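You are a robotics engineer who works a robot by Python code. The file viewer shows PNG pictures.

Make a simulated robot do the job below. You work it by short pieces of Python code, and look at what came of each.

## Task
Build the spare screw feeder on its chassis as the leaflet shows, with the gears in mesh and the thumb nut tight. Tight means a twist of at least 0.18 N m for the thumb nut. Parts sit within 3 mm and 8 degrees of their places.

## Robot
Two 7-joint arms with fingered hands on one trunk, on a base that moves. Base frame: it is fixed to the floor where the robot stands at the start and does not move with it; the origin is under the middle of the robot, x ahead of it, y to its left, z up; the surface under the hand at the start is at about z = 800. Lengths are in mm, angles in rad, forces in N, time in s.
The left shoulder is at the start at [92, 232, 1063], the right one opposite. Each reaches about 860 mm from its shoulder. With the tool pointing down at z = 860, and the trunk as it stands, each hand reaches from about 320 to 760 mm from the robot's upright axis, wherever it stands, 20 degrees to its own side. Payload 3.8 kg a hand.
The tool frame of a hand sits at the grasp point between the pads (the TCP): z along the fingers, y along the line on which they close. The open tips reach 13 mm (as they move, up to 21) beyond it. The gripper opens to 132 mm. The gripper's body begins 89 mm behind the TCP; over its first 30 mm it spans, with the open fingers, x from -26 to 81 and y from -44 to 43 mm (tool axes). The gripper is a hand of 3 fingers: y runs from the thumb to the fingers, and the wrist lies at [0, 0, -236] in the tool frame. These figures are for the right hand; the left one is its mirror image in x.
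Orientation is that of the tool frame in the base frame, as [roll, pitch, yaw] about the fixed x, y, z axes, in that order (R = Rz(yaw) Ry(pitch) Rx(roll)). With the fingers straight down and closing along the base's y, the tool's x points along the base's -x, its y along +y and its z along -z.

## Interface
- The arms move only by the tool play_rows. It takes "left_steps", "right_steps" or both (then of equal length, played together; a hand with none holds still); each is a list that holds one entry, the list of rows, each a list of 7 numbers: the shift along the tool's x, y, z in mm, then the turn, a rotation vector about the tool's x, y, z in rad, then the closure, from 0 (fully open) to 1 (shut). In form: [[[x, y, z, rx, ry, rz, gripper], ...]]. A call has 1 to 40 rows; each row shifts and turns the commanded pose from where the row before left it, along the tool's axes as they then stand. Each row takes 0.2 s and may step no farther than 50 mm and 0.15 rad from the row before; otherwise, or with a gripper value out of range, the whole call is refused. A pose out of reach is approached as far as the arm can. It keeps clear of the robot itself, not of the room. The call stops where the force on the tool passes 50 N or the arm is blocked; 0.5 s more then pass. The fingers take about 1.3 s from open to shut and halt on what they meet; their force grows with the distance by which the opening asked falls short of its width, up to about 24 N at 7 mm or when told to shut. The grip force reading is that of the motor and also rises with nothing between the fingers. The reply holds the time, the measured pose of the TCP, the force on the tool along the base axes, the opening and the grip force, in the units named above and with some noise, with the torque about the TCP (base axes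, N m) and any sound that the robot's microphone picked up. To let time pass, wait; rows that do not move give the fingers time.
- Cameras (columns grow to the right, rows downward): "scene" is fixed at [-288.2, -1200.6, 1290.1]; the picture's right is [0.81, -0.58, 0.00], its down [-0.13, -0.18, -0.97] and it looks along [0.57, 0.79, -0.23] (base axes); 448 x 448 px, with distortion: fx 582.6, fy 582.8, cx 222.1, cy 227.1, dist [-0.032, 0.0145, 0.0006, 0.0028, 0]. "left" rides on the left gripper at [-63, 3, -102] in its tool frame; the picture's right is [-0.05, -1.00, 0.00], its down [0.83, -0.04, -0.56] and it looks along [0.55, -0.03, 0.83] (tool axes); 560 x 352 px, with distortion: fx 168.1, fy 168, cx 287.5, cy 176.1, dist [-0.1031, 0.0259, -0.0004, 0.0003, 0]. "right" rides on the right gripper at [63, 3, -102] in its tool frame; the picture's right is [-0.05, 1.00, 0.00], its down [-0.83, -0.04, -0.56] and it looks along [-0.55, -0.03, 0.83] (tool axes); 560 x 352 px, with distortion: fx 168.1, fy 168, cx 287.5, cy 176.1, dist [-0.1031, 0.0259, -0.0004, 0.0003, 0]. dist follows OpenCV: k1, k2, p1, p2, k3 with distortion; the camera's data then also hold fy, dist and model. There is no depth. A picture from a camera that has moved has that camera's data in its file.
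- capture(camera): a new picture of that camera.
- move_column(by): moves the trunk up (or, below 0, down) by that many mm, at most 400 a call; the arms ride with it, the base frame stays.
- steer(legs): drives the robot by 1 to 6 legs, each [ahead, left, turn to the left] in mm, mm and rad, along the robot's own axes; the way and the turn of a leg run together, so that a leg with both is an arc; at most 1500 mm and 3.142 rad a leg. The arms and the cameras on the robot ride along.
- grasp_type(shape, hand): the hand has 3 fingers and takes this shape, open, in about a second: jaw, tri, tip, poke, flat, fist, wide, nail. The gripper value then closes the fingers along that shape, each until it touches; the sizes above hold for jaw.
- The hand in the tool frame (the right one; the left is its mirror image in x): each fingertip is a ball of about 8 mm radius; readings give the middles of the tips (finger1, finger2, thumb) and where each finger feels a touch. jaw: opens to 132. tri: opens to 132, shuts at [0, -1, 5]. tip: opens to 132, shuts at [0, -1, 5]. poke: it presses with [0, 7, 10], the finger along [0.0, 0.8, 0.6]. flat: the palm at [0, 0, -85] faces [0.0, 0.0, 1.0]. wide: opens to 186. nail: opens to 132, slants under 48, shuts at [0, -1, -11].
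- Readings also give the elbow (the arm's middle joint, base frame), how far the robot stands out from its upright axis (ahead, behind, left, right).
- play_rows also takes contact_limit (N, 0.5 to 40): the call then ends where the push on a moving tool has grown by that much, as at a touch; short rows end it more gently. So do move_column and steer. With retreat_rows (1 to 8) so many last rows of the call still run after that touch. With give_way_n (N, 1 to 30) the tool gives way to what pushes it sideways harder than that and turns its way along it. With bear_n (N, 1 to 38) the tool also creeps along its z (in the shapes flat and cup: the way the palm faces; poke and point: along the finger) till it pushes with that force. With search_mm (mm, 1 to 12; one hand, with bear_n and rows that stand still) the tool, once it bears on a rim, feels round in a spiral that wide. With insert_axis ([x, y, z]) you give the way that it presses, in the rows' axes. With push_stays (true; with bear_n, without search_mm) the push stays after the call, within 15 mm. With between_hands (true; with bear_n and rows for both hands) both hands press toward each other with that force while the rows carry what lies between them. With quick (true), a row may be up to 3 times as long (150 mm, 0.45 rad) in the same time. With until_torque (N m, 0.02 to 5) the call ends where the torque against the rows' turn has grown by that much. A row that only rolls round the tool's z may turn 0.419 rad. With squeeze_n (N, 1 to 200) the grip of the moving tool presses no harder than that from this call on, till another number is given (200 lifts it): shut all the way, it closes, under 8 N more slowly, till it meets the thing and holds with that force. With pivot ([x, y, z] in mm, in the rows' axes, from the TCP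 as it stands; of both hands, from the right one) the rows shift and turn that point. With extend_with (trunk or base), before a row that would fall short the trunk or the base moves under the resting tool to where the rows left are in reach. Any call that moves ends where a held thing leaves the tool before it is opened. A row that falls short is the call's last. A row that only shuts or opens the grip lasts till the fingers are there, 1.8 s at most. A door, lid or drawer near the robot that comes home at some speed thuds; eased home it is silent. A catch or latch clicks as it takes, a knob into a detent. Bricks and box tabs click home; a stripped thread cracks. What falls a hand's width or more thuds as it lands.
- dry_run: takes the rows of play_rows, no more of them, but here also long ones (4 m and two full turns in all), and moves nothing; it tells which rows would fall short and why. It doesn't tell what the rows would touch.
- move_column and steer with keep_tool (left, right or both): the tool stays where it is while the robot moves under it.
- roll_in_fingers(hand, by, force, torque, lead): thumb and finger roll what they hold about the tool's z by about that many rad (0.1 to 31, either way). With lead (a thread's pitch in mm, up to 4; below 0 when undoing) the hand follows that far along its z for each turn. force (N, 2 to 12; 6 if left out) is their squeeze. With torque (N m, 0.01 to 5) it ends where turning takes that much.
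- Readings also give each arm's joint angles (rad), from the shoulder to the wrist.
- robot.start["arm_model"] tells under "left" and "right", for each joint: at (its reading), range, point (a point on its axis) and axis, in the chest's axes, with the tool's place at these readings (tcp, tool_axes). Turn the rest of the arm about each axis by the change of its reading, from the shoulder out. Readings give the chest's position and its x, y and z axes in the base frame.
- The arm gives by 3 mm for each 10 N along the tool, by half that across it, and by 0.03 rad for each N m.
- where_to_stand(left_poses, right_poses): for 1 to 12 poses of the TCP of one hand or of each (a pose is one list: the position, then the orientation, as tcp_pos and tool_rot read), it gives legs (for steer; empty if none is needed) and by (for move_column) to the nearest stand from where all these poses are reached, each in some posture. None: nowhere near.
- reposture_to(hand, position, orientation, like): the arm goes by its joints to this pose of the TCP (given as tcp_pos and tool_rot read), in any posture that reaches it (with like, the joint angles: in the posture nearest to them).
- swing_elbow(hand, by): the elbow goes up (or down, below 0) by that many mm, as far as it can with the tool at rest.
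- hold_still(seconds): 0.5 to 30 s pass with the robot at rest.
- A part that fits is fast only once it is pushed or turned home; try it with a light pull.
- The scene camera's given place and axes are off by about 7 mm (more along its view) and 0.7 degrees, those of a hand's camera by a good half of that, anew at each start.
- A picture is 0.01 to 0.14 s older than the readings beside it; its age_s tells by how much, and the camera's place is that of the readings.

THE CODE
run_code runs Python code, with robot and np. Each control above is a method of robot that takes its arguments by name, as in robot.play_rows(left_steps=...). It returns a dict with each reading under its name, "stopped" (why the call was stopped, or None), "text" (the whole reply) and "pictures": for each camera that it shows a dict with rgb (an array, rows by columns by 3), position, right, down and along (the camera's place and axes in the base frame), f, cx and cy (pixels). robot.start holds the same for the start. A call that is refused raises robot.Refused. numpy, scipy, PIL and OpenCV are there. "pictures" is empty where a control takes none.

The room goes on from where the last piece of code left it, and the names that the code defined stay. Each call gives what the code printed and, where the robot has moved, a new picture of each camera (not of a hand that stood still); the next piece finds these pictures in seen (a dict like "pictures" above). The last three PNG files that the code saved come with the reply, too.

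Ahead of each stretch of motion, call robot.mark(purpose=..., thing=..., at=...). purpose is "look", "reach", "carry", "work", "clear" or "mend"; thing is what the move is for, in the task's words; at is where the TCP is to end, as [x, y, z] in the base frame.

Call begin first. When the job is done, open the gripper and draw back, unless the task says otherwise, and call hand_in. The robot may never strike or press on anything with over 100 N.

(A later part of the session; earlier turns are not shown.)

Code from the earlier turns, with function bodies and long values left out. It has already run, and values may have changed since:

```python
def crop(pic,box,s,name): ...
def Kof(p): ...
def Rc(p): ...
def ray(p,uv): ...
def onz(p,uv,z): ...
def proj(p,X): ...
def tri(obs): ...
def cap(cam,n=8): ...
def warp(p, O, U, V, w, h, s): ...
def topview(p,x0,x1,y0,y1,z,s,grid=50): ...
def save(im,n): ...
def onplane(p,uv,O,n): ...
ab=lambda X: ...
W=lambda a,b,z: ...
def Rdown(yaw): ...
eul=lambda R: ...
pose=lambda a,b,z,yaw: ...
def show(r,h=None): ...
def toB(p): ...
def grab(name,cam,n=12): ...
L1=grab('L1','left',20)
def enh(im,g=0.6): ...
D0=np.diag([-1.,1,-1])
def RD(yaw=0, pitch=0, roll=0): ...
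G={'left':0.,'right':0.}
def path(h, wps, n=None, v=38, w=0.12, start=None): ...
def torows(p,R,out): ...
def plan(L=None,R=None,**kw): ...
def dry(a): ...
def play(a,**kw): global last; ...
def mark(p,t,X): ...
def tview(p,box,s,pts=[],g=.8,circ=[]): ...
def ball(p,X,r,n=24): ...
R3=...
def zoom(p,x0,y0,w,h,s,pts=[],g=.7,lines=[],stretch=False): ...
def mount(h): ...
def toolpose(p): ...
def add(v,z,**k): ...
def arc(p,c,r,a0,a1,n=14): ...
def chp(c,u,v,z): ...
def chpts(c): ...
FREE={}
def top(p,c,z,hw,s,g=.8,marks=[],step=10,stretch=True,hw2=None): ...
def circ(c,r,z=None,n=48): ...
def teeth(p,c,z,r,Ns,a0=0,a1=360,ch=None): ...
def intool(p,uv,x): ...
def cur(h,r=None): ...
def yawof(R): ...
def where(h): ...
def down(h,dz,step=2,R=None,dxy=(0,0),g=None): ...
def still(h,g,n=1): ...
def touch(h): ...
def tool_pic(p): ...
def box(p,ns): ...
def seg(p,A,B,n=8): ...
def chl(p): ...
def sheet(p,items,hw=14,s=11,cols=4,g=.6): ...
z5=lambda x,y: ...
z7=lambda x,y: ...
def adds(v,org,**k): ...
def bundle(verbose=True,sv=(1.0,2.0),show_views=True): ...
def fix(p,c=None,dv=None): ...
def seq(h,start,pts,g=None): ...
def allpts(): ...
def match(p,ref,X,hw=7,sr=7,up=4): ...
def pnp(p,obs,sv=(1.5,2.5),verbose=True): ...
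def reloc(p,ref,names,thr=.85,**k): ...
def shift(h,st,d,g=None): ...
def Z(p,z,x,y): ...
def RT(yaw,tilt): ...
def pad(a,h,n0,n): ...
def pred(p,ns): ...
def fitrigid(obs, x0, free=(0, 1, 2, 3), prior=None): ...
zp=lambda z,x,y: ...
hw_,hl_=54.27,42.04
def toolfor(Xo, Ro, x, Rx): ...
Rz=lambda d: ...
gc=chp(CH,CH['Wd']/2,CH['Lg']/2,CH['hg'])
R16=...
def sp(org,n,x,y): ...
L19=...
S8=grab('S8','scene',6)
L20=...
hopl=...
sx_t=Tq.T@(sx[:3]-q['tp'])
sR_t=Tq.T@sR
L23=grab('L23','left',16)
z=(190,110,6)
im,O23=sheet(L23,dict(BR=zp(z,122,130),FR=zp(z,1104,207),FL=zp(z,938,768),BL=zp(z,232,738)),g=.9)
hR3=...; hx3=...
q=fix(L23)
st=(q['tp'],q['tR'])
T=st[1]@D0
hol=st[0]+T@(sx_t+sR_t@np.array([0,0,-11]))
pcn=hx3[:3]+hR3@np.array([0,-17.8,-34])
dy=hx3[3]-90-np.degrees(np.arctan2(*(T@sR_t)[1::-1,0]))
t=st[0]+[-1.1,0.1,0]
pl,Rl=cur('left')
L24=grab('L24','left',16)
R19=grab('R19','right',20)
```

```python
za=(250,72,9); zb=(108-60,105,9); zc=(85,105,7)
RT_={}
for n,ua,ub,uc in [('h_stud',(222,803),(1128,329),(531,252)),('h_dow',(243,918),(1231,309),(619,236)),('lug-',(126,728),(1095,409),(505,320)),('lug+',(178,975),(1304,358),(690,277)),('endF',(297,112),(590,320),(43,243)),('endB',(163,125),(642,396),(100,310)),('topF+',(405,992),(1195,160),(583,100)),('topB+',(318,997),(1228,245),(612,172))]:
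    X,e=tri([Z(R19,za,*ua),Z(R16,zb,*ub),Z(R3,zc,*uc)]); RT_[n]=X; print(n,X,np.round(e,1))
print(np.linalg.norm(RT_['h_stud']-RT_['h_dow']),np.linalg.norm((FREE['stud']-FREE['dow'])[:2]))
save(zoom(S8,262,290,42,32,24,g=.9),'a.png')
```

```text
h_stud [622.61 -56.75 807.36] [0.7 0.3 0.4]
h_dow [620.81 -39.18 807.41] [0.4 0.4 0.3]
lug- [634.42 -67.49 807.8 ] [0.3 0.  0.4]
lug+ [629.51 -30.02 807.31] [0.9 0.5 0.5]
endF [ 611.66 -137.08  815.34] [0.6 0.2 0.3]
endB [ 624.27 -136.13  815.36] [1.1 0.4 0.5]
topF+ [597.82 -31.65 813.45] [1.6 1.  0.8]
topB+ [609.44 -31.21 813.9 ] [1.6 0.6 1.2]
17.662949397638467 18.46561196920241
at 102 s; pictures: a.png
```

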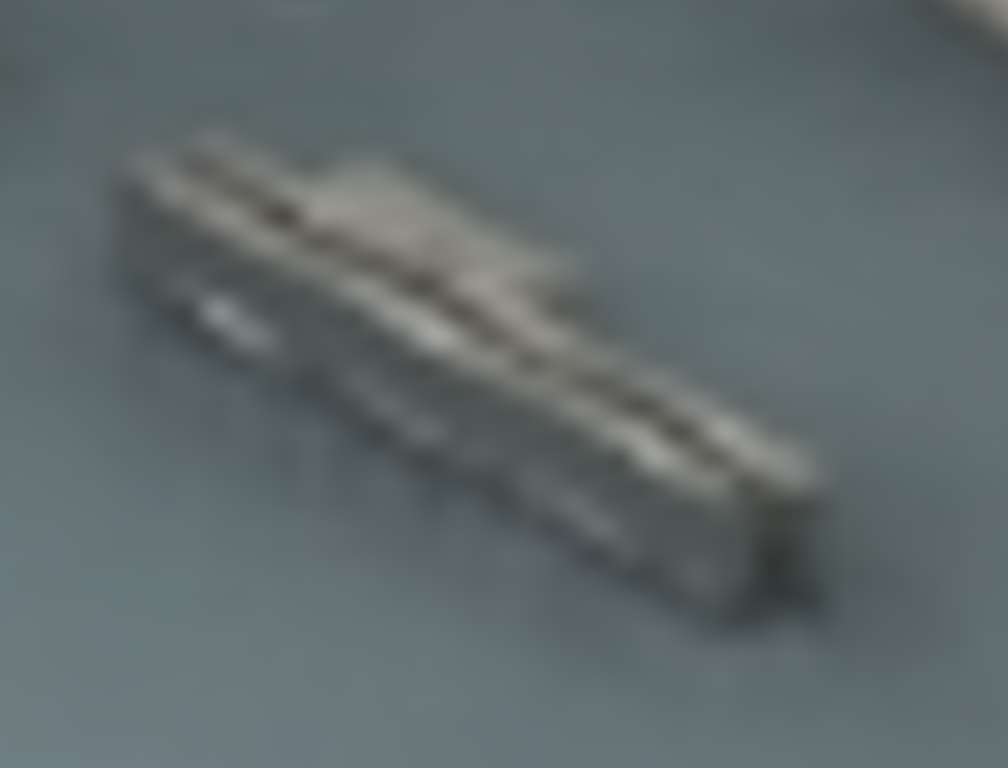

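```python
nut,e=tri([(fix(L19),np.array([299.7,15.2])),(fix(L1),np.array([219.2,103.8]))]); print(nut,e)
save(np.hstack([zoom(L19,275,0,50,45,12,stretch=True),zoom(L20,305,0,55,45,12,stretch=True),zoom(S8,160,228,22.5,22.5,24,stretch=True)]),'b.png')
RM={'h_stud':(0,0,0),'h_dow':(0,18,0),'lug-':(10.3,-12.2,0),'lug+':(10.3,25.7,0),'endF':(-21.4,-78.5,7.7),'endB':(-8.8,-78.5,7.7),'topF+':(-21.4,27,7.7),'topB+':(-8.8,27,7.7)}
pk={'h_stud':(222,803),'h_dow':(243,918),'lug-':(126,728),'lug+':(178,975),'endF':(297,112),'endB':(163,125)}
rx,rR=fitrigid([(R19,RM[k],zp(za,*u)) for k,u in pk.items()],(622.6,-56.7,807.4,7.5),prior=(5,5,.7,5))
RR=RT(90+rx[3],-5); tR=rx[:3]+rR@np.array([-15.1,-17.7,0]); tR[2]=814; tR=tR-RR@np.array([0,-.5,5]); print(tR)
a=plan(L=[((590,480,965),RT(-50,0),.7),((558,660,915),RD(-5),.6),((556,692,880),RD(0),.6)],R=[(tR+[0,0,22],RR,.76),(tR,RR,.78)],v=40); r=dry(a)
```

```text
[560.63 702.81 804.32] [0.43117484205919354, 0.17257019540804855]
pose [623.48 -56.63 807.45   7.4    0.     0.  ] +- [0.2  0.23 0.48 0.21] res [[-0.1, -0.0], [0.1, 0.2], [-0.4, -0.1], [0.2, -0.1], [-0.2, -0.3], [0.4, 0.4]]
[610.24 -75.76 818.98]
dry: 15 rows; every row is in reach
left fingertips at the last pose, as now bent (base frame): [[741.0, 538.0, 879.0], [718.0, 545.0, 880.0], [714.0, 486.0, 880.0]]
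right fingertips at the last pose, as now bent (base frame): [[539.0, -246.0, 817.0], [542.0, -223.0, 815.0], [595.0, -242.0, 817.0]]
at 102 s; pictures: scene, b.png
```

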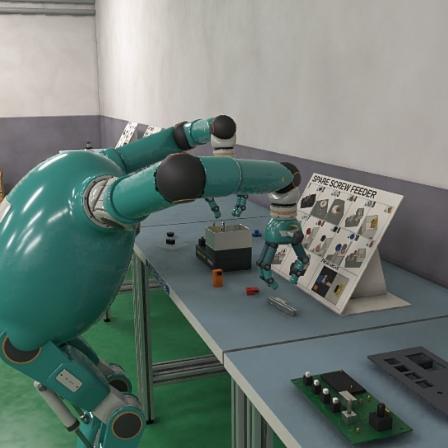

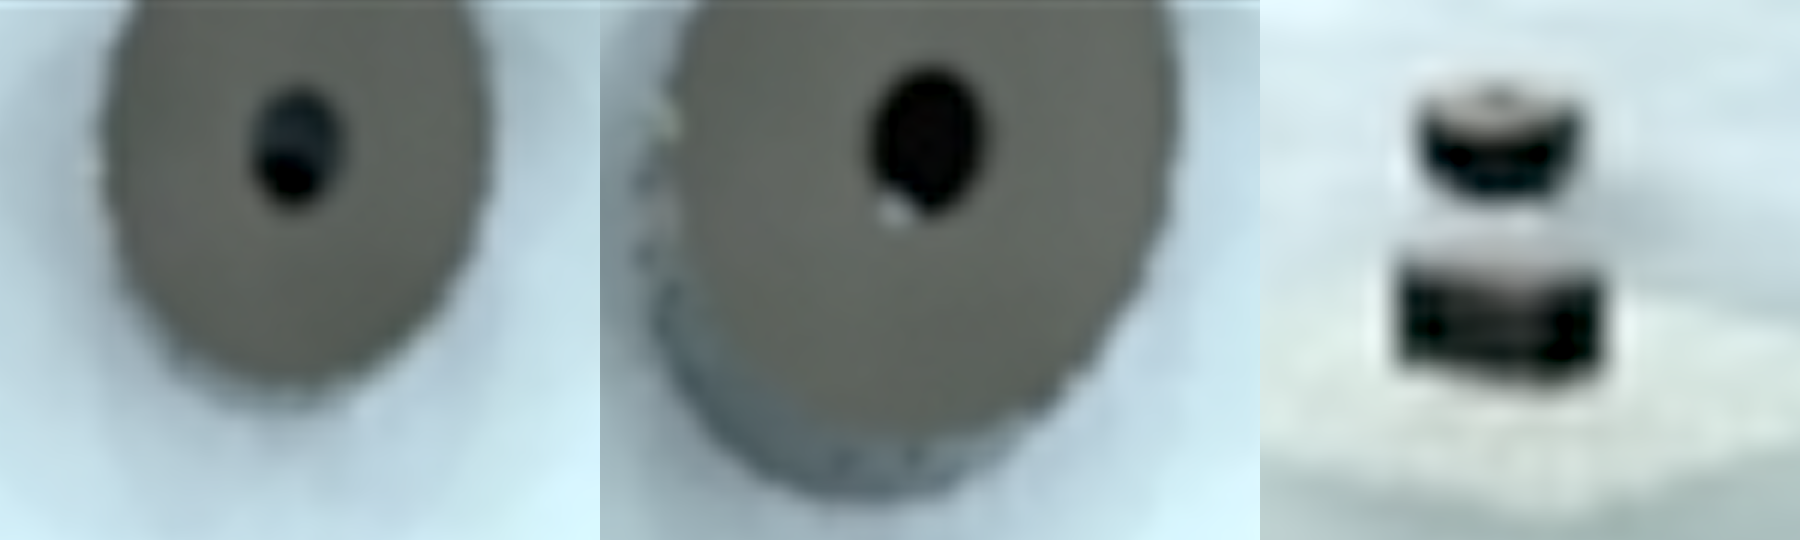

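```python
print(tri([(fix(L19),np.array([299.75,12.3])),(fix(L20),np.array([332.3,11.7]))]),onz(fix(L19),(299.75,12.3),815),onz(fix(L20),(332.3,11.7),815))
a=plan(L=[((590,480,965),RT(-50,0),.7),((560,665,910),RD(-5),.6),((558,698,868),RD(0),.6)],R=[(tR+[0,0,25],RR,.76),(tR+[0,0,3.5],RR,.78)],v=40)
mark('reach','rail',tR); play(a); where('left'); where('right'); touch('right')
R20=grab('R20','right',16); L25=grab('L25','left',12)
save(zoom(R20,225,60,130,160,7,g=.9),'a.png'); save(zoom(L25,240,90,100,100,8),'b.png')
```

```text
(array([561.02, 704.37, 818.31]), [1.432062698911764, 1.7977987211312851]) [560.44 703.58 815.  ] [562.46 702.98 815.  ]
stopped: None
left ab [559.3  697.57 872.4 ] F [-0.29 -0.08 -0.3 ] T [-0.011, -0.034, 0.0] w 52.0 gf 0.1 q [2.05, 1.99, -1.49, 2.3, -1.33, 1.45, -0.83]
right ab [611.99 -76.34 825.7 ] F [-0.22  0.77  0.1 ] T [-0.019, -0.005, 0.01] w 28.8 gf 0.0 q [1.44, 1.88, -1.02, 2.11, 1.67, -1.38, -2.6]
['clock: 105.8', "left joints allow a turn about the tool's z of: [2.094, -3.84]", "right joints allow a turn about the tool's z of: [5.585, -0.349]"]
left tcp [556.61 698.51 871.91] yaw 0.04 z axis [-0.0002, 0.001, -1.0] tips [[-11.8, 34.3, 5.4], [11.2, 33.6, 5.0], [0.0, -34.8, 4.2]]
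right tcp [610.62 -76.22 825.19] yaw 97.39 z axis [0.0147, -0.0827, -0.9965] tips [[12.0, 22.4, 4.6], [-12.0, 22.2, 5.2], [-0.9, -24.1, 3.9]]
[]
at 106 s; pictures: scene, right, left, a.png, b.png
```

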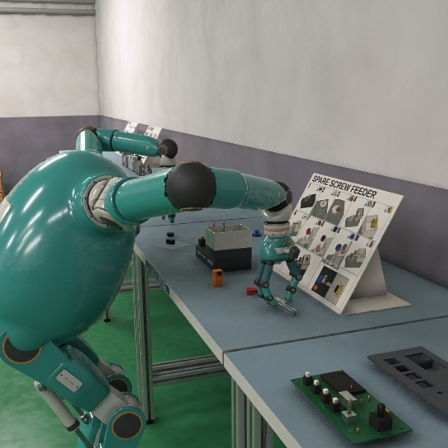

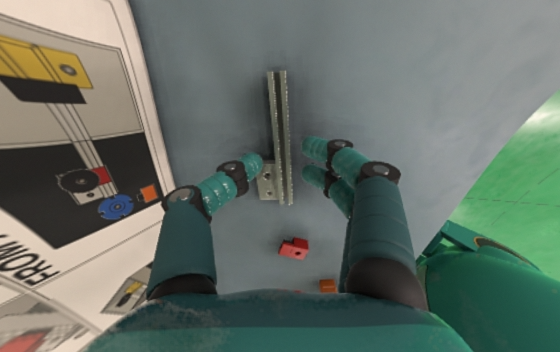

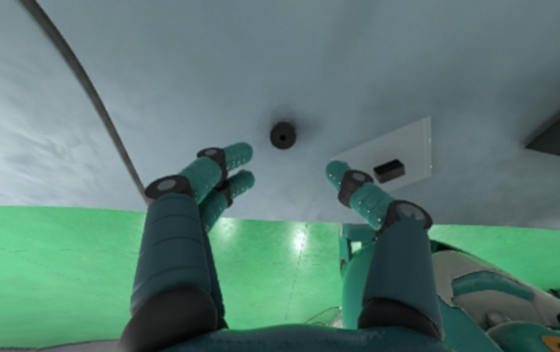

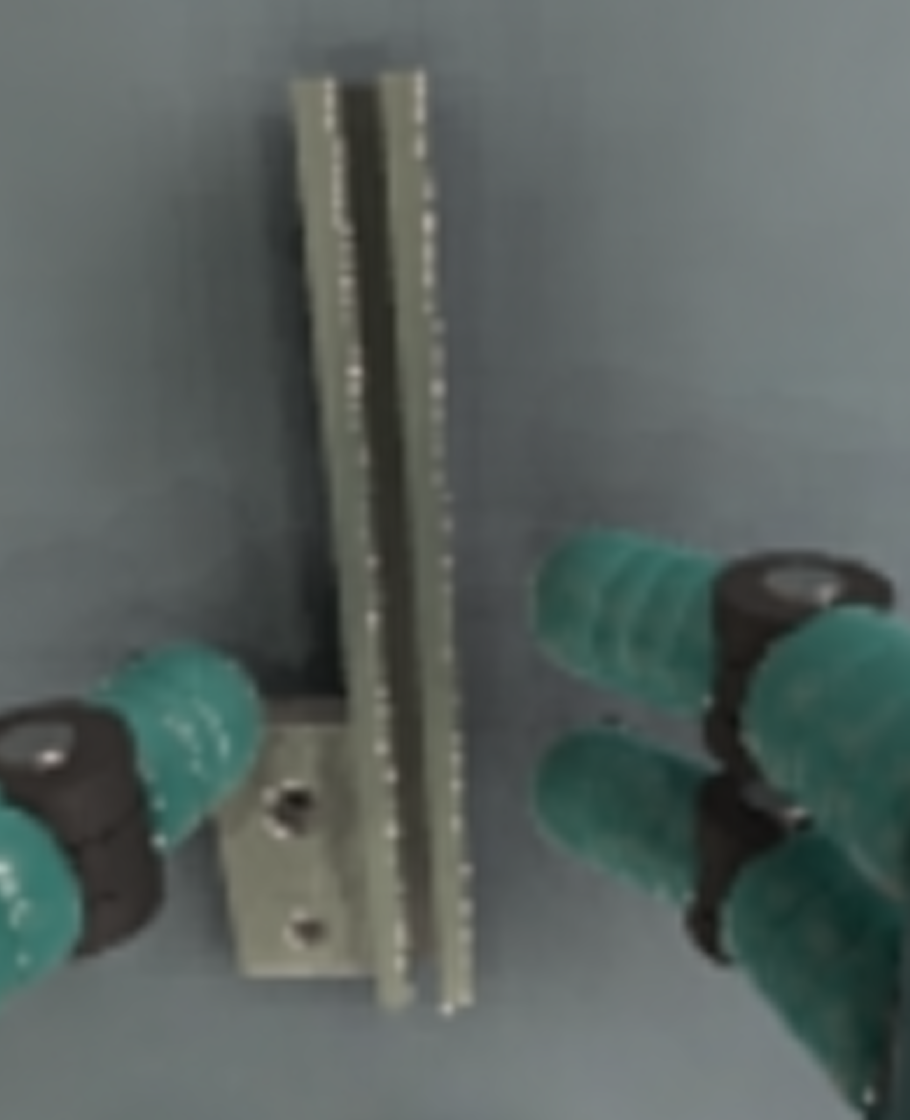

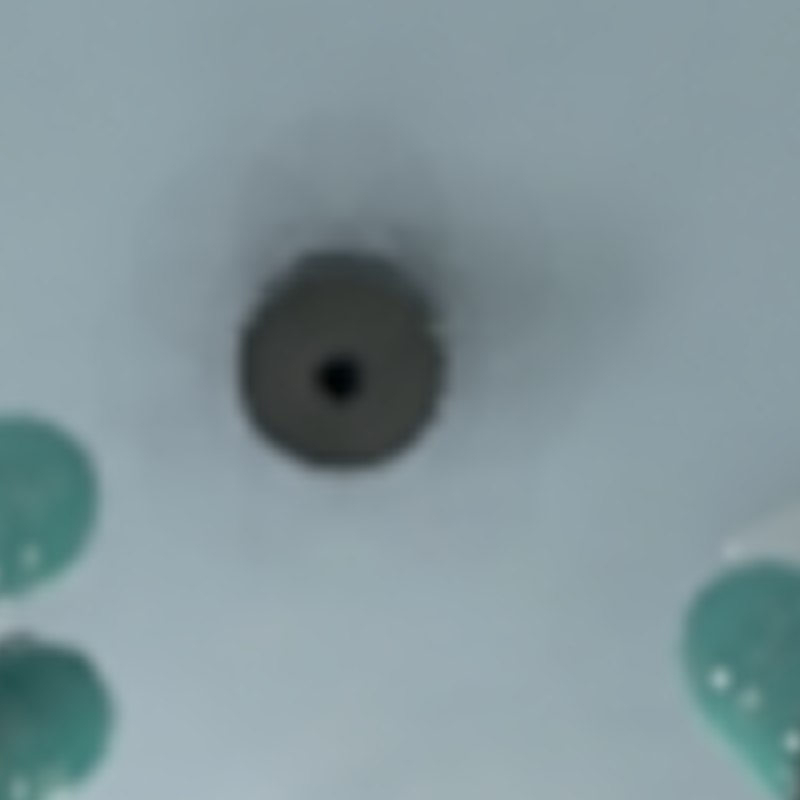

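```python
z=(225,60,7); pk={'h_stud':(291,806),'h_dow':(308,931),'lug+':(241,977),'endF':(426,69),'endB':(290,78),'topF+':(475,1013),'topB+':(381,1008)}
rx,rR=fitrigid([(R20,RM[k],zp(z,*u)) for k,u in pk.items()],(622.6,-56.7,807.4,7.5),prior=(5,5,1,5))
q=fix(R20)
for k,u in pk.items(): print(k,rR.T@(onz(q,zp(z,*u),rx[2]+RM[k][2])-rx[:3]))
RR=RT(90+rx[3],-5); tR=rx[:3]+rR@np.array([-15.1,-17.7,0]); tR[2]=rx[2]+5; tR=tR-RR@np.array([0,-.5,5]); print(tR,q['tp'])
```

```text
pose [623.14 -57.4  808.9    7.54   0.     0.  ] +- [0.13 0.13 0.32 0.13] res [[0.4, 0.2], [0.2, -0.7], [-0.1, -0.2], [0.2, 0.0], [-0.4, 0.1], [-0.0, -0.3], [-0.4, 0.9]]
h_stud [ 0.35 -0.18  0.  ]
h_dow [ 0.29 18.75  0.  ]
lug+ [10.29 25.93  0.  ]
endF [-21.23 -78.52   7.7 ]
endB [ -9.02 -78.55   7.7 ]
topF+ [-21.38  27.35   7.7 ]
topB+ [-9.25 25.97  7.7 ]
[609.94 -76.56 818.88] [610.62 -76.22 825.19]
at 106 s; pictures: none, as the robot has not moved
```

```python
st=(q['tp'],q['tR']); mark('reach','rail',tR)
play(seq('right',st,[(tR+[0,0,d],RR) for d in [4,1.5,0]],g=.8),contact_limit=3); where('right'); touch('right')
play(still('right',1),squeeze_n=20); where('right'); touch('right')
R21=grab('R21','right',16); save(zoom(R21,225,60,130,160,7,g=.9),'a.png')
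```

```text
stopped: None
right ab [608.67 -74.89 818.5 ] F [-0.22 -0.69  0.3 ] T [0.03, 0.04, 0.0] w 26.7 gf 0.1 q [1.43, 1.87, -1.02, 2.11, 1.66, -1.39, -2.6]
['clock: 106.6', "right joints allow a turn about the tool's z of: [5.585, -0.349]"]
right tcp [609.23 -75.88 819.85] yaw 97.36 z axis [0.0019, -0.0881, -0.9961] tips [[12.2, 21.2, 5.0], [-11.6, 20.7, 4.7], [-0.2, -22.3, 3.8]]
[]
stopped: None
right ab [608.89 -74.93 818.3 ] F [0.17 0.15 0.4 ] T [-0.027, 0.023, -0.01] w 8.4 gf 20.0 q [1.43, 1.87, -1.02, 2.11, 1.66, -1.39, -2.6]
['clock: 107.9', "right joints allow a turn about the tool's z of: [5.585, -0.349]"]
right tcp [609.5  -75.92 819.75] yaw 97.35 z axis [0.0023, -0.0881, -0.9961] tips [[11.8, 11.6, 4.8], [-12.0, 12.5, 4.6], [0.0, -12.2, 3.6]]
['right_touch: [[10.7, 6.5, 5.6], [-12.3, 6.4, 5.0], [0.1, -6.0, 5.5]]']
at 108 s; pictures: scene, right, a.png
```

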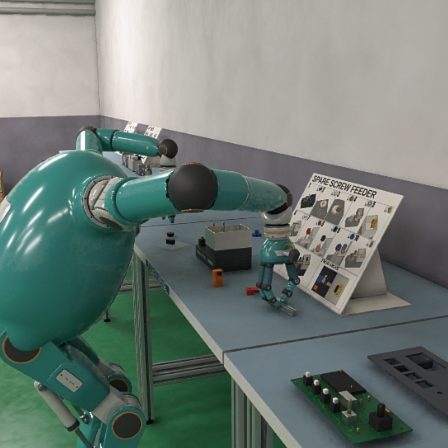

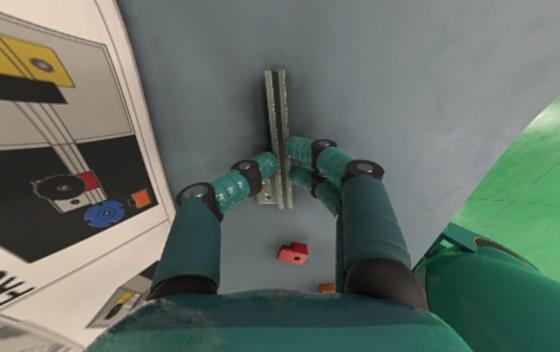

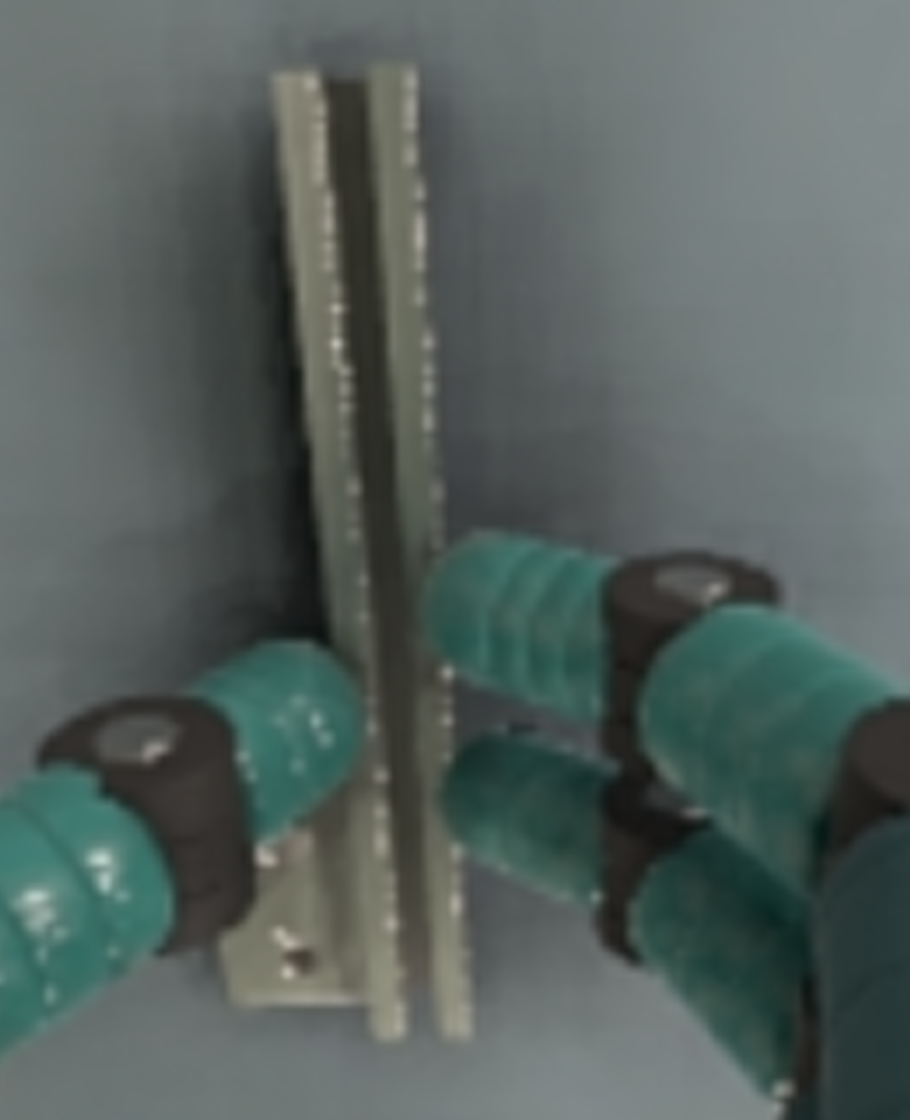

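```python
mark('reach','thumb nut',(560,703,820))
last=robot.grasp_type(shape='tip',hand='left'); G['left']=0.; show(last); print(last['left_fingertips'],last['right_fingertips']); touch('right')
L26=grab('L26','left',12)
nut=onz(fix(L26),(240+339/8,90+377/8),815); print(nut, onz(fix(L25),(240+339/8,90+377/8),815))
```

```text
stopped: None
left ab [559.16 697.33 872.4 ] F [ 0.21  0.37 -0.4 ] T [0.025, -0.014, -0.01] w 126.1 gf 0.1 q [2.05, 1.99, -1.48, 2.3, -1.33, 1.45, -0.83]
right ab [608.89 -74.93 818.3 ] F [-0.   -0.73  0.5 ] T [-0.04, 0.03, -0.04] w 8.3 gf 19.9 q [1.43, 1.87, -1.02, 2.11, 1.66, -1.39, -2.6]
[[-11.8, 72.8, 5.4], [11.9, 72.9, 4.3], [0.0, -72.3, 4.9]] [[11.8, 11.6, 4.8], [-12.0, 12.5, 4.6], [0.0, -12.2, 3.6]]
['right_touch: [[10.9, 6.1, 6.5], [-11.8, 6.1, 4.5], [0.3, -5.9, 4.9]]']
[561.33 703.99 815.  ] [561.41 704.19 815.  ]
at 109 s; pictures: scene, left
```

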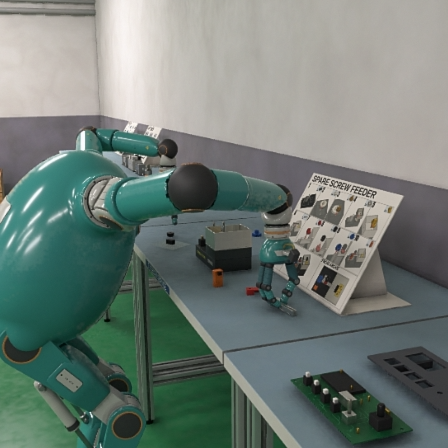

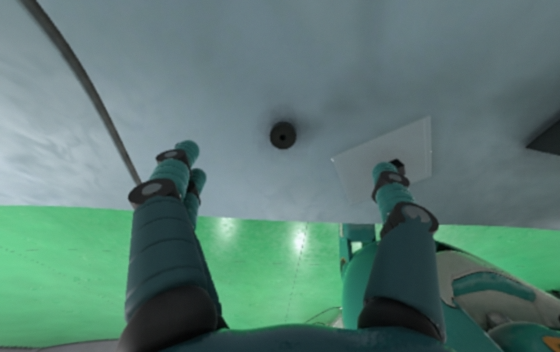

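```python
print(tri([(fix(L19),np.array([299.75,12.3])),(fix(L20),np.array([332.3,11.7])),(fix(L25),np.array([282.4,137.1])),(fix(S8),np.array([160+240/24,228+100/24]))]))
RN=RD(0); tN=np.array([561.2,703.3,823.]); q=fix(L26)
a={'left':path('left',[(tN+[0,0,22],RN,.55),(tN,RN,.68)],start=(q['tp'],q['tR']),v=10)}
play(a); where('left'); L27=grab('L27','left',16)
save(zoom(L27,225,110,130,100,8,g=.6),'a.png')
```

```text
(array([561.11, 703.56, 814.41]), [0.8775892701783159, 3.339934776078088, 0.6231548473762659, 0.2885379935547183])
stopped: None
left ab [562.23 701.2  823.5 ] F [-0.67  0.54  0.1 ] T [0.007, 0.012, 0.02] w 45.7 gf 1.3 q [1.94, 1.96, -1.55, 2.3, -1.44, 1.31, -0.82]
['clock: 110.7', "left joints allow a turn about the tool's z of: [2.094, -3.665]"]
left tcp [561.11 703.24 823.32] yaw -0.12 z axis [-0.0021, 0.0032, -1.0] tips [[-12.2, 29.5, 5.5], [12.6, 29.7, 5.5], [0.4, -34.2, 4.6]]
at 111 s; pictures: scene, left, a.png
```

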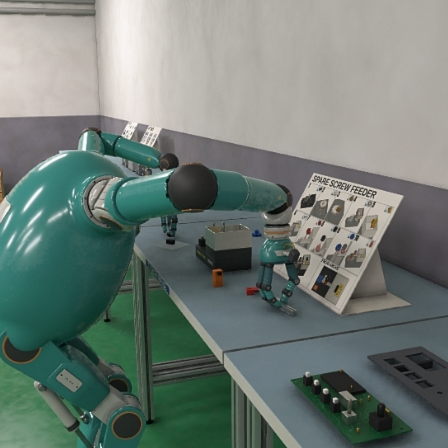

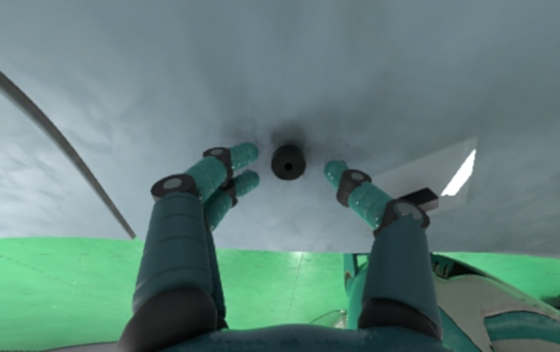

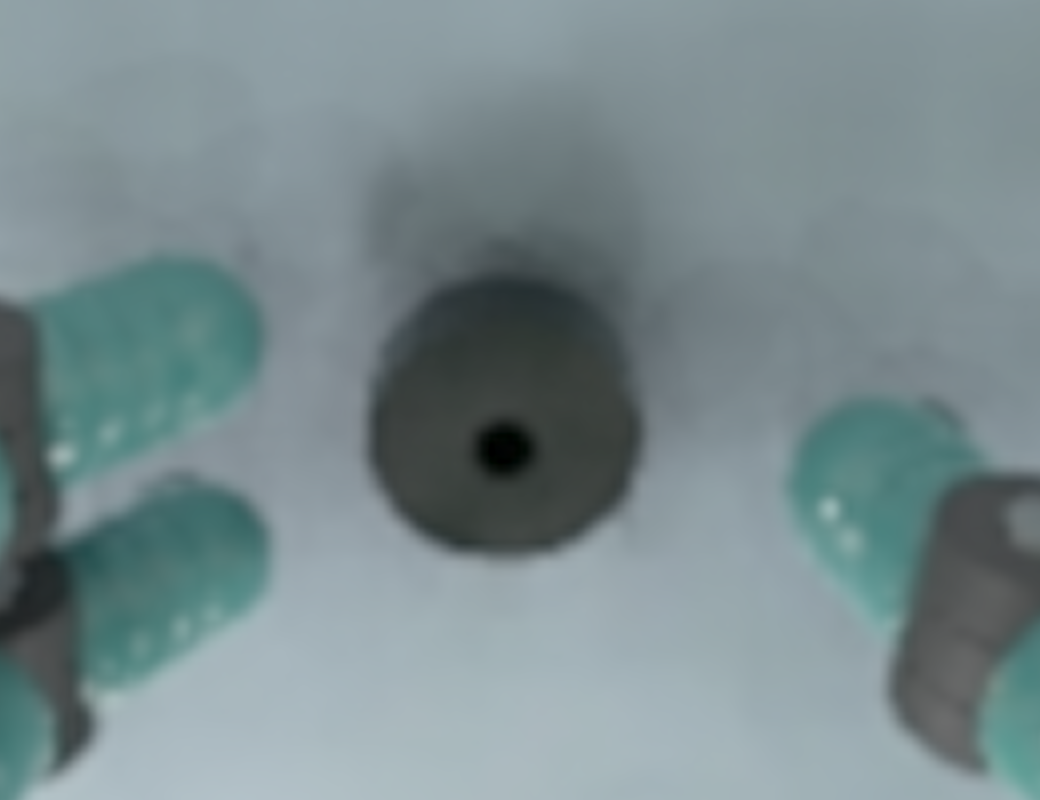

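```python
print(tri([(fix(L27),np.array([288,165.9])),(fix(L25),np.array([282.4,137.1])),(fix(L19),np.array([299.75,12.3]))]))
q=fix(L27)
for zz in [812,814,816]: print(zz,onz(q,(288,165.9),zz),np.linalg.norm(np.diff(onz(q,[(225+366/8,110+440/8),(225+642/8,110+440/8)],zz),axis=0)))
nut=onz(q,(288,165.9),814)
save(zoom(L27,262,135,52,52,18,g=.5,lines=[proj(q,circ(nut,12.8)),proj(q,circ(nut,12.8,805))]),'a.png')
qs=fix(S8); save(zoom(S8,160,226,22,22,36,g=.6,lines=[proj(qs,circ(nut,12.8)),proj(qs,circ(nut,12.8,805)),proj(qs,circ(nut,9,801))]),'b.png')
```

```text
(array([560.78, 703.64, 813.18]), [0.2651782370678946, 0.5400331867748448, 0.6317419529641779])
812 [560.3  703.48 812.  ] 26.278743696990944
814 [561.47 703.55 814.  ] 25.804707410367996
816 [562.64 703.62 816.  ] 25.330671123745052
at 111 s; pictures: a.png, b.png
```

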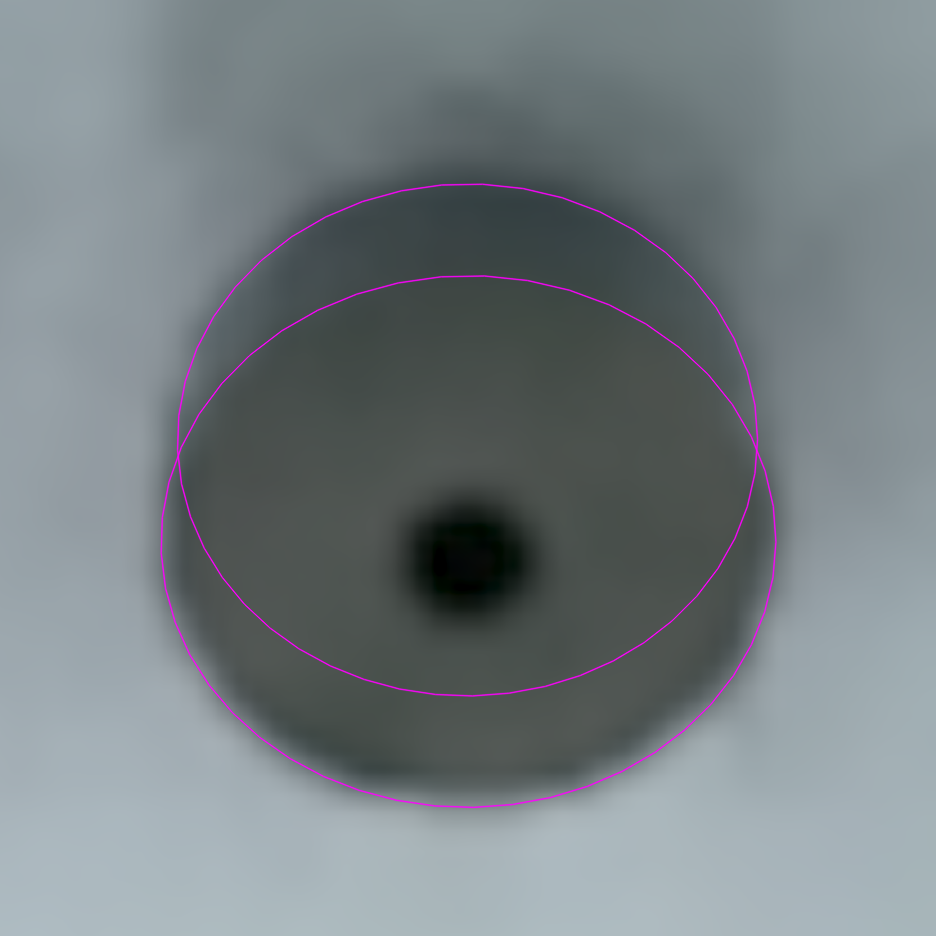

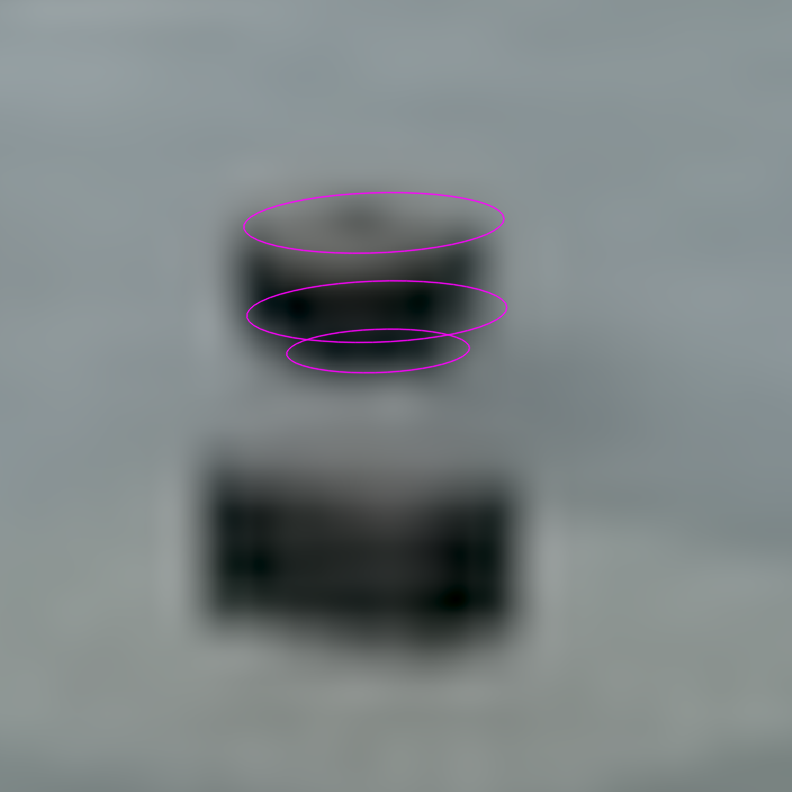

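```python
mark('reach','thumb nut',(561.1,703.5,816.5))
play({'left':[[0,0.2,2,0,0,0,.72],[0,0,2,0,0,0,.75]]+[[0,0,1.2,0,0,0,.75]]*5},contact_limit=2.5); where('left'); touch('left')
if last['stopped']:
    play({'left':[[0,0,-.6,0,0,0,.75],[0,0,0,0,0,0,1]]},squeeze_n=12); where('left'); touch('left')
L28=grab('L28','left',16); save(zoom(L28,225,110,130,100,8,g=.6),'a.png')
```

```text
stopped: stopped in row 7 (left hand): the force on the tool changed by as much as was asked; the commanded pose now lies on the row's line, as far along as the tool got
left ab [563.72 702.55 814.9 ] F [ 0.69 -0.22  0.9 ] T [0.008, -0.029, 0.01] w 31.3 gf 0.0 q [1.92, 1.95, -1.56, 2.3, -1.46, 1.28, -0.82]
['clock: 112.9', "left joints allow a turn about the tool's z of: [2.094, -3.665]", "stopped in row 7 (left hand): the force on the tool changed by as much as was asked; the commanded pose now lies on the row's line, as far along as the tool got"]
left tcp [563.01 705.39 816.35] yaw -0.09 z axis [-0.0009, 0.0033, -1.0] tips [[-11.8, 23.4, 5.5], [11.1, 24.8, 5.2], [0.1, -24.9, 3.6]]
[]
stopped: None
left ab [562.45 701.16 815.  ] F [ 0.19 -0.67  0.6 ] T [0.002, 0.032, 0.01] w 16.4 gf 11.3 q [1.92, 1.95, -1.56, 2.3, -1.46, 1.29, -0.82]
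['clock: 113.9', "left joints allow a turn about the tool's z of: [2.094, -3.665]"]
left tcp [561.97 702.39 814.57] yaw 0.02 z axis [-0.0012, 0.0013, -1.0] tips [[-11.5, 16.4, 5.8], [12.0, 18.6, 5.5], [0.7, -19.2, 5.5]]
['left_touch: [[-7.8, 10.5, 6.1], [8.7, 10.9, 6.0], [-1.0, -12.0, 4.9]]']
at 114 s; pictures: scene, left, a.png
```

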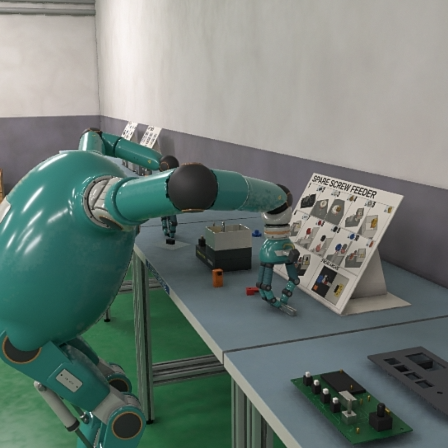

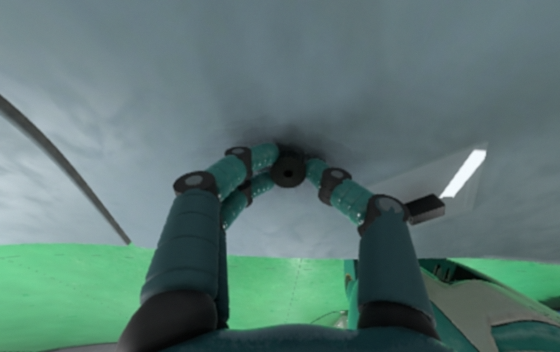

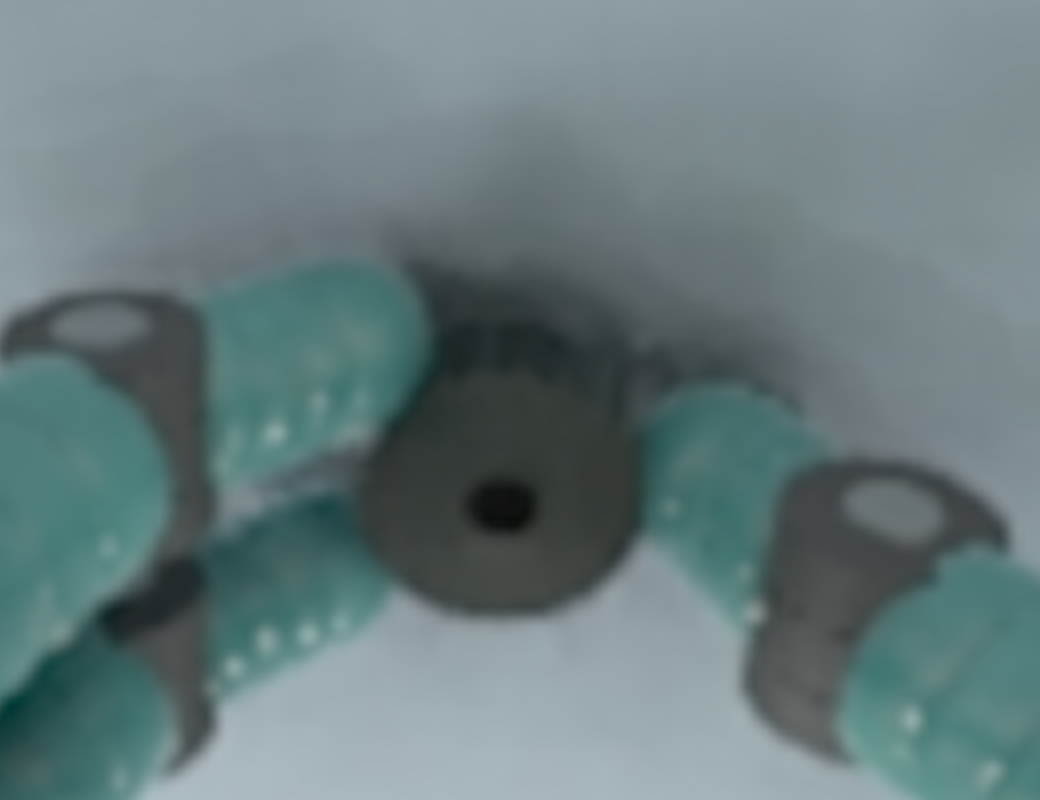

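```python
pl,Rl=cur('left'); pr,Rr=cur('right')
a=plan(L=[(pl+[0,-3,35],Rl,1),((580,600,900),Rl,1),((600,487,915),RD(0),1)],R=[(pr+[0,0,25],Rr,1)],v=32)
mark('carry','thumb nut',(600,487,915)); play(a); where('left'); touch('left'); where('right'); touch('right')
R22=grab('R22','right',16); L29=grab('L29','left',20)
save(np.hstack([zoom(R21,245,60,60,160,7,g=.9),zoom(R22,245,60,60,160,7,g=.9)]),'a.png')
save(zoom(L29,340,30,220,200,6,proj(fix(L29),[FREE[n] for n in ['stud','dow','post']]),lines=chl(L29)[4:]+hopl(L29)),'b.png')
```

```text
stopped: None
left ab [601.21 486.02 915.5 ] F [ 0.2  -1.09 -0.3 ] T [0.004, 0.022, 0.0] w 17.0 gf 12.0 q [2.21, 1.29, -1.35, 2.18, -1.25, 1.54, -0.2]
right ab [609.81 -74.88 844.1 ] F [ 0.08  0.44 -0.9 ] T [0.0, 0.0, 0.03] w 7.9 gf 20.5 q [1.45, 1.88, -0.99, 2.1, 1.7, -1.44, -2.61]
['clock: 116.4', "left joints allow a turn about the tool's z of: [2.793, -3.316]", "right joints allow a turn about the tool's z of: [5.585, -0.349]"]
left tcp [600.85 488.45 914.78] yaw -0.05 z axis [-0.0014, 0.0028, -1.0] tips [[-11.8, 16.0, 5.8], [11.7, 16.7, 5.0], [0.0, -17.1, 4.5]]
['left_touch: [[-8.1, 10.8, 5.3], [9.3, 12.6, 5.6], [-0.3, -10.5, 4.0]]']
right tcp [610.71 -77.39 843.62] yaw 97.36 z axis [0.0022, -0.0885, -0.9961] tips [[11.8, 11.6, 4.8], [-11.3, 11.3, 5.5], [0.0, -12.2, 3.6]]
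['right_touch: [[10.7, 6.3, 5.9], [-11.7, 5.7, 4.8], [-0.5, -6.3, 5.2]]']
at 116 s; pictures: scene, right, left, a.png, b.png
```

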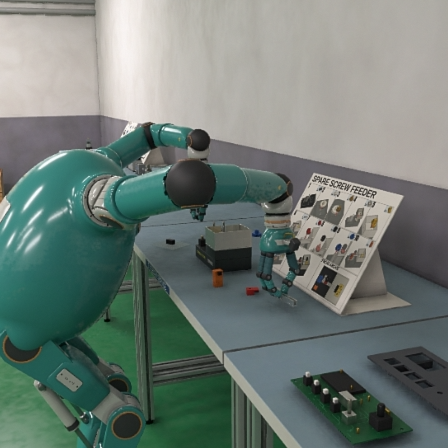

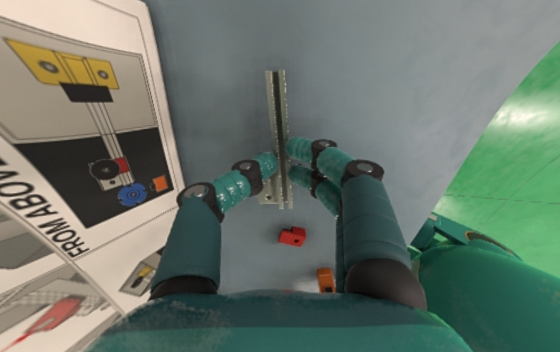

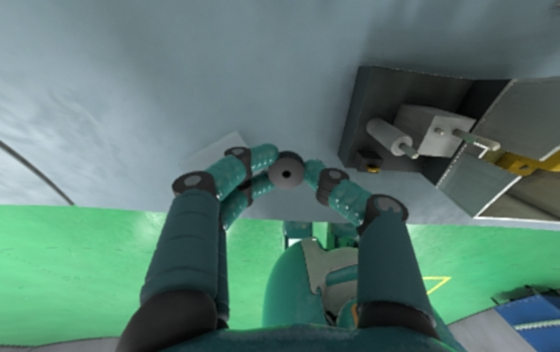

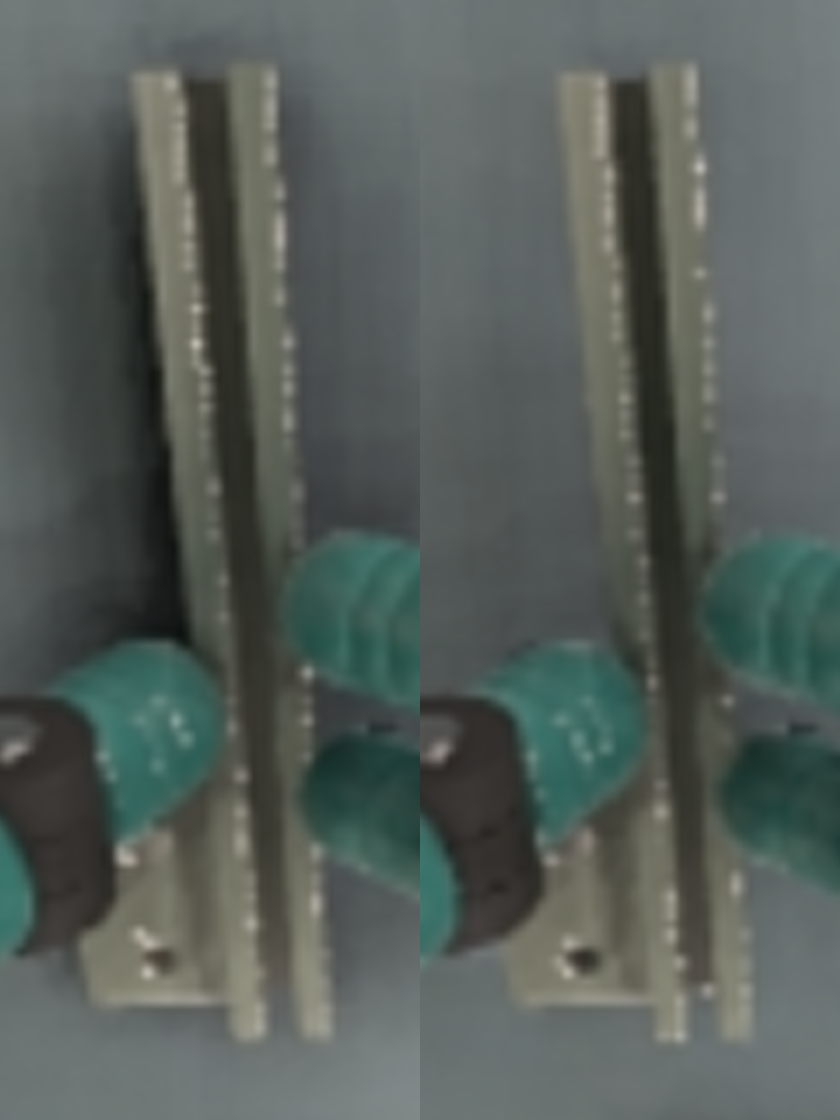

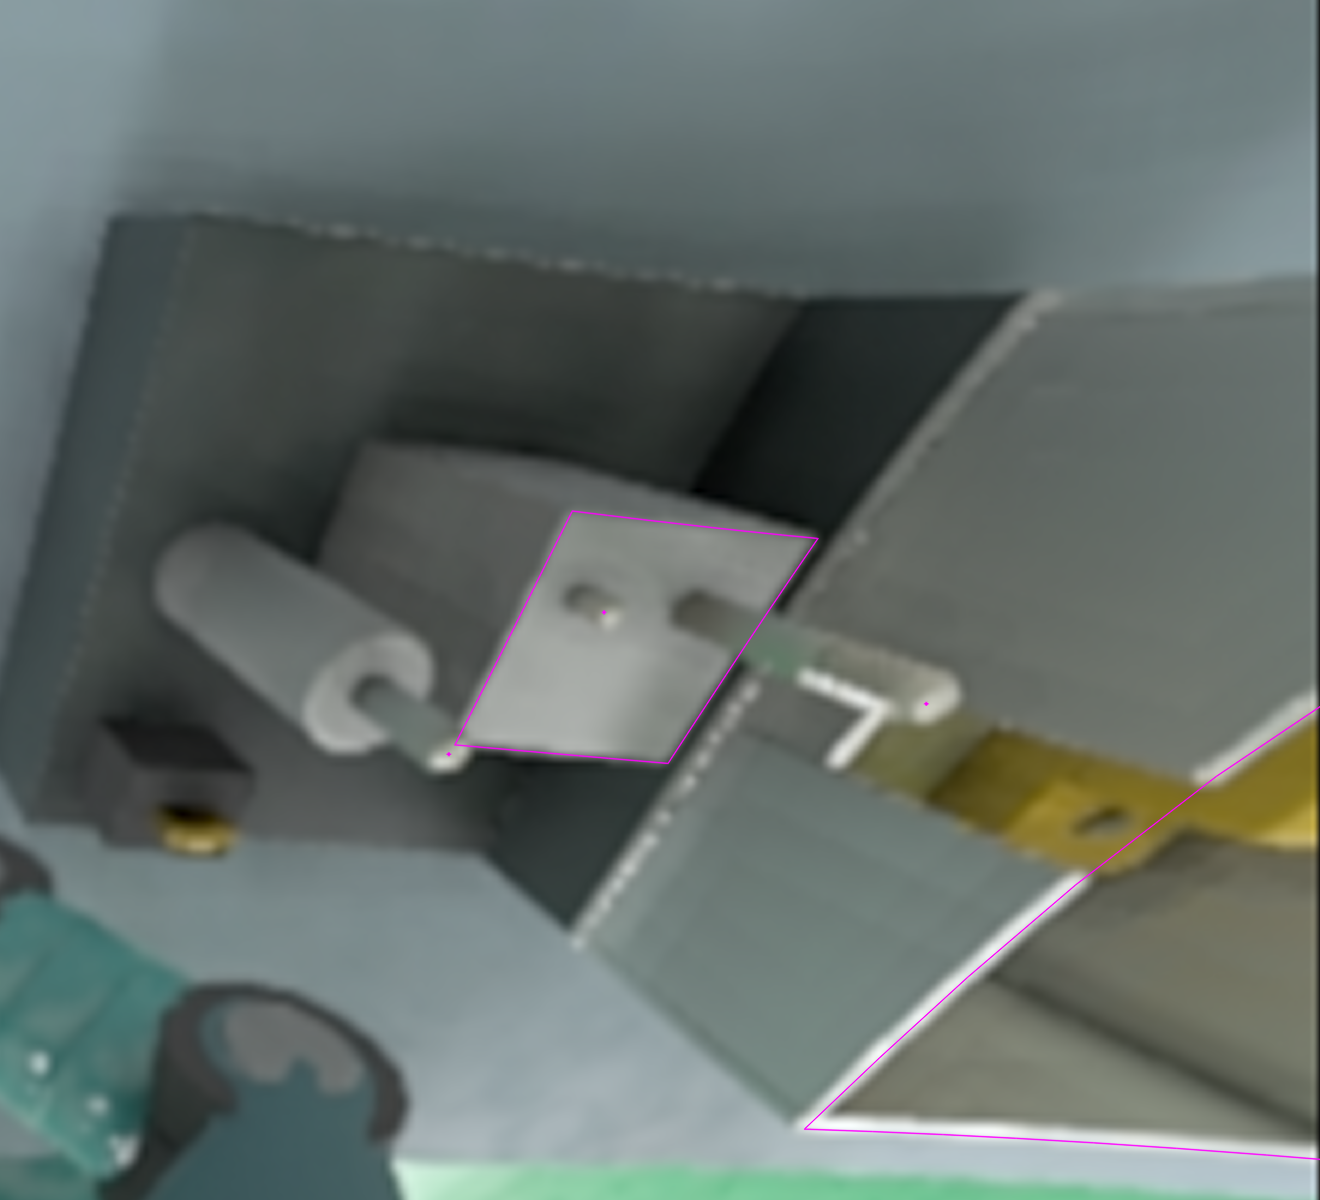

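```python
RM.update({'h_dow':(0,18.5,0),'lug+':(10.3,25.9,0),'endF':(-21.3,-78.5,7.7),'endB':(-9.0,-78.5,7.7),'topF+':(-21.3,26.5,7.7),'topB+':(-9.0,26.3,7.7)})
z=(185,60,7); pk={'endB':(558,71),'endF':(698,63),'topB+':(657,1043),'topF+':(753,1041),'h_dow':(583,961),'lug+':(517,1005)}
q=fix(R22); g0=q['tp']+Rz(7.4)@np.array([15.1,17.7,-12])
rx,rR=fitrigid([(R22,RM[k],zp(z,*u)) for k,u in pk.items()],(*g0,7.4),free=range(6),prior=(5,5,1.2,5,1.2,1.2))
Tq=q['tR']@D0; rx_t=Tq.T@(rx[:3]-q['tp']); rR_t=Tq.T@rR; print(rx_t)
stud=FREE['stud']; tR,RR=toolfor([stud[0],stud[1],stud[2]+6.4+6.5],Rz(-1.2),rx_t,rR_t); print(tR,yawof(RR),RR[:,2])
a={'right':path('right',[(q['tp']+[0,15,55],q['tR'],1),((614,150,960),RR,1),(tR+[0,-15,16],RR,1),(tR,RR,1)],start=(q['tp'],q['tR']),v=32)}; r=dry(a)
if 'every row is in reach' in r['text']:
    mark('carry','rail',tR); play(a); where('right'); touch('right')
    R23=grab('R23','right',20); L30=grab('L30','left',20)
    save(zoom(R23,190,50,200,210,5.5,proj(fix(R23),[FREE[n] for n in ['stud','dow','post']]),lines=chl(R23)[4:]+hopl(R23)),'a.png')
    save(zoom(L30,400,70,160,140,8,proj(fix(L30),[FREE[n] for n in ['stud','dow','post']])),'b.png')
```

```text
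pose [623.19 -58.61 833.19   7.76   0.66   1.2 ] +- [0.16 0.13 0.42 0.14 0.98 0.87] res [[-0.2, 0.3], [0.2, -0.1], [-0.1, -0.1], [0.2, -0.1], [0.2, -0.4], [-0.5, 0.3]]
[ 17.87 -14.88  -8.76]
[615.48 333.76 942.01] 88.39629279811487 [ 0.01 -0.1  -0.99]
dry: 16 rows; every row is in reach
right fingertips at the last pose, as now bent (base frame): [[668.0, 148.0, 938.0], [675.0, 171.0, 936.0], [694.0, 153.0, 938.0]]
stopped: stopped in row 16 (right hand): the held thing left the tool; the commanded pose is now the measured one
right ab [614.69 332.75 945.6 ] F [ 0.45  0.23 -0.4 ] T [-0.012, 0.007, -0.01] w 0.0 gf 15.5 q [2.27, 0.72, -1.23, 1.79, 1.85, -1.77, -1.5]
['clock: 120.2', "right joints allow a turn about the tool's z of: [4.887, -1.396]", 'stopped in row 16 (right hand): the held thing left the tool; the commanded pose is now the measured one']
right tcp [614.39 333.99 946.43] yaw 88.53 z axis [0.0078, -0.1025, -0.9947] tips [[11.9, 6.6, 4.7], [-12.0, 5.6, 5.1], [0.0, -6.4, 4.4]]
[]
at 120 s; pictures: scene, right, a.png, b.png
```

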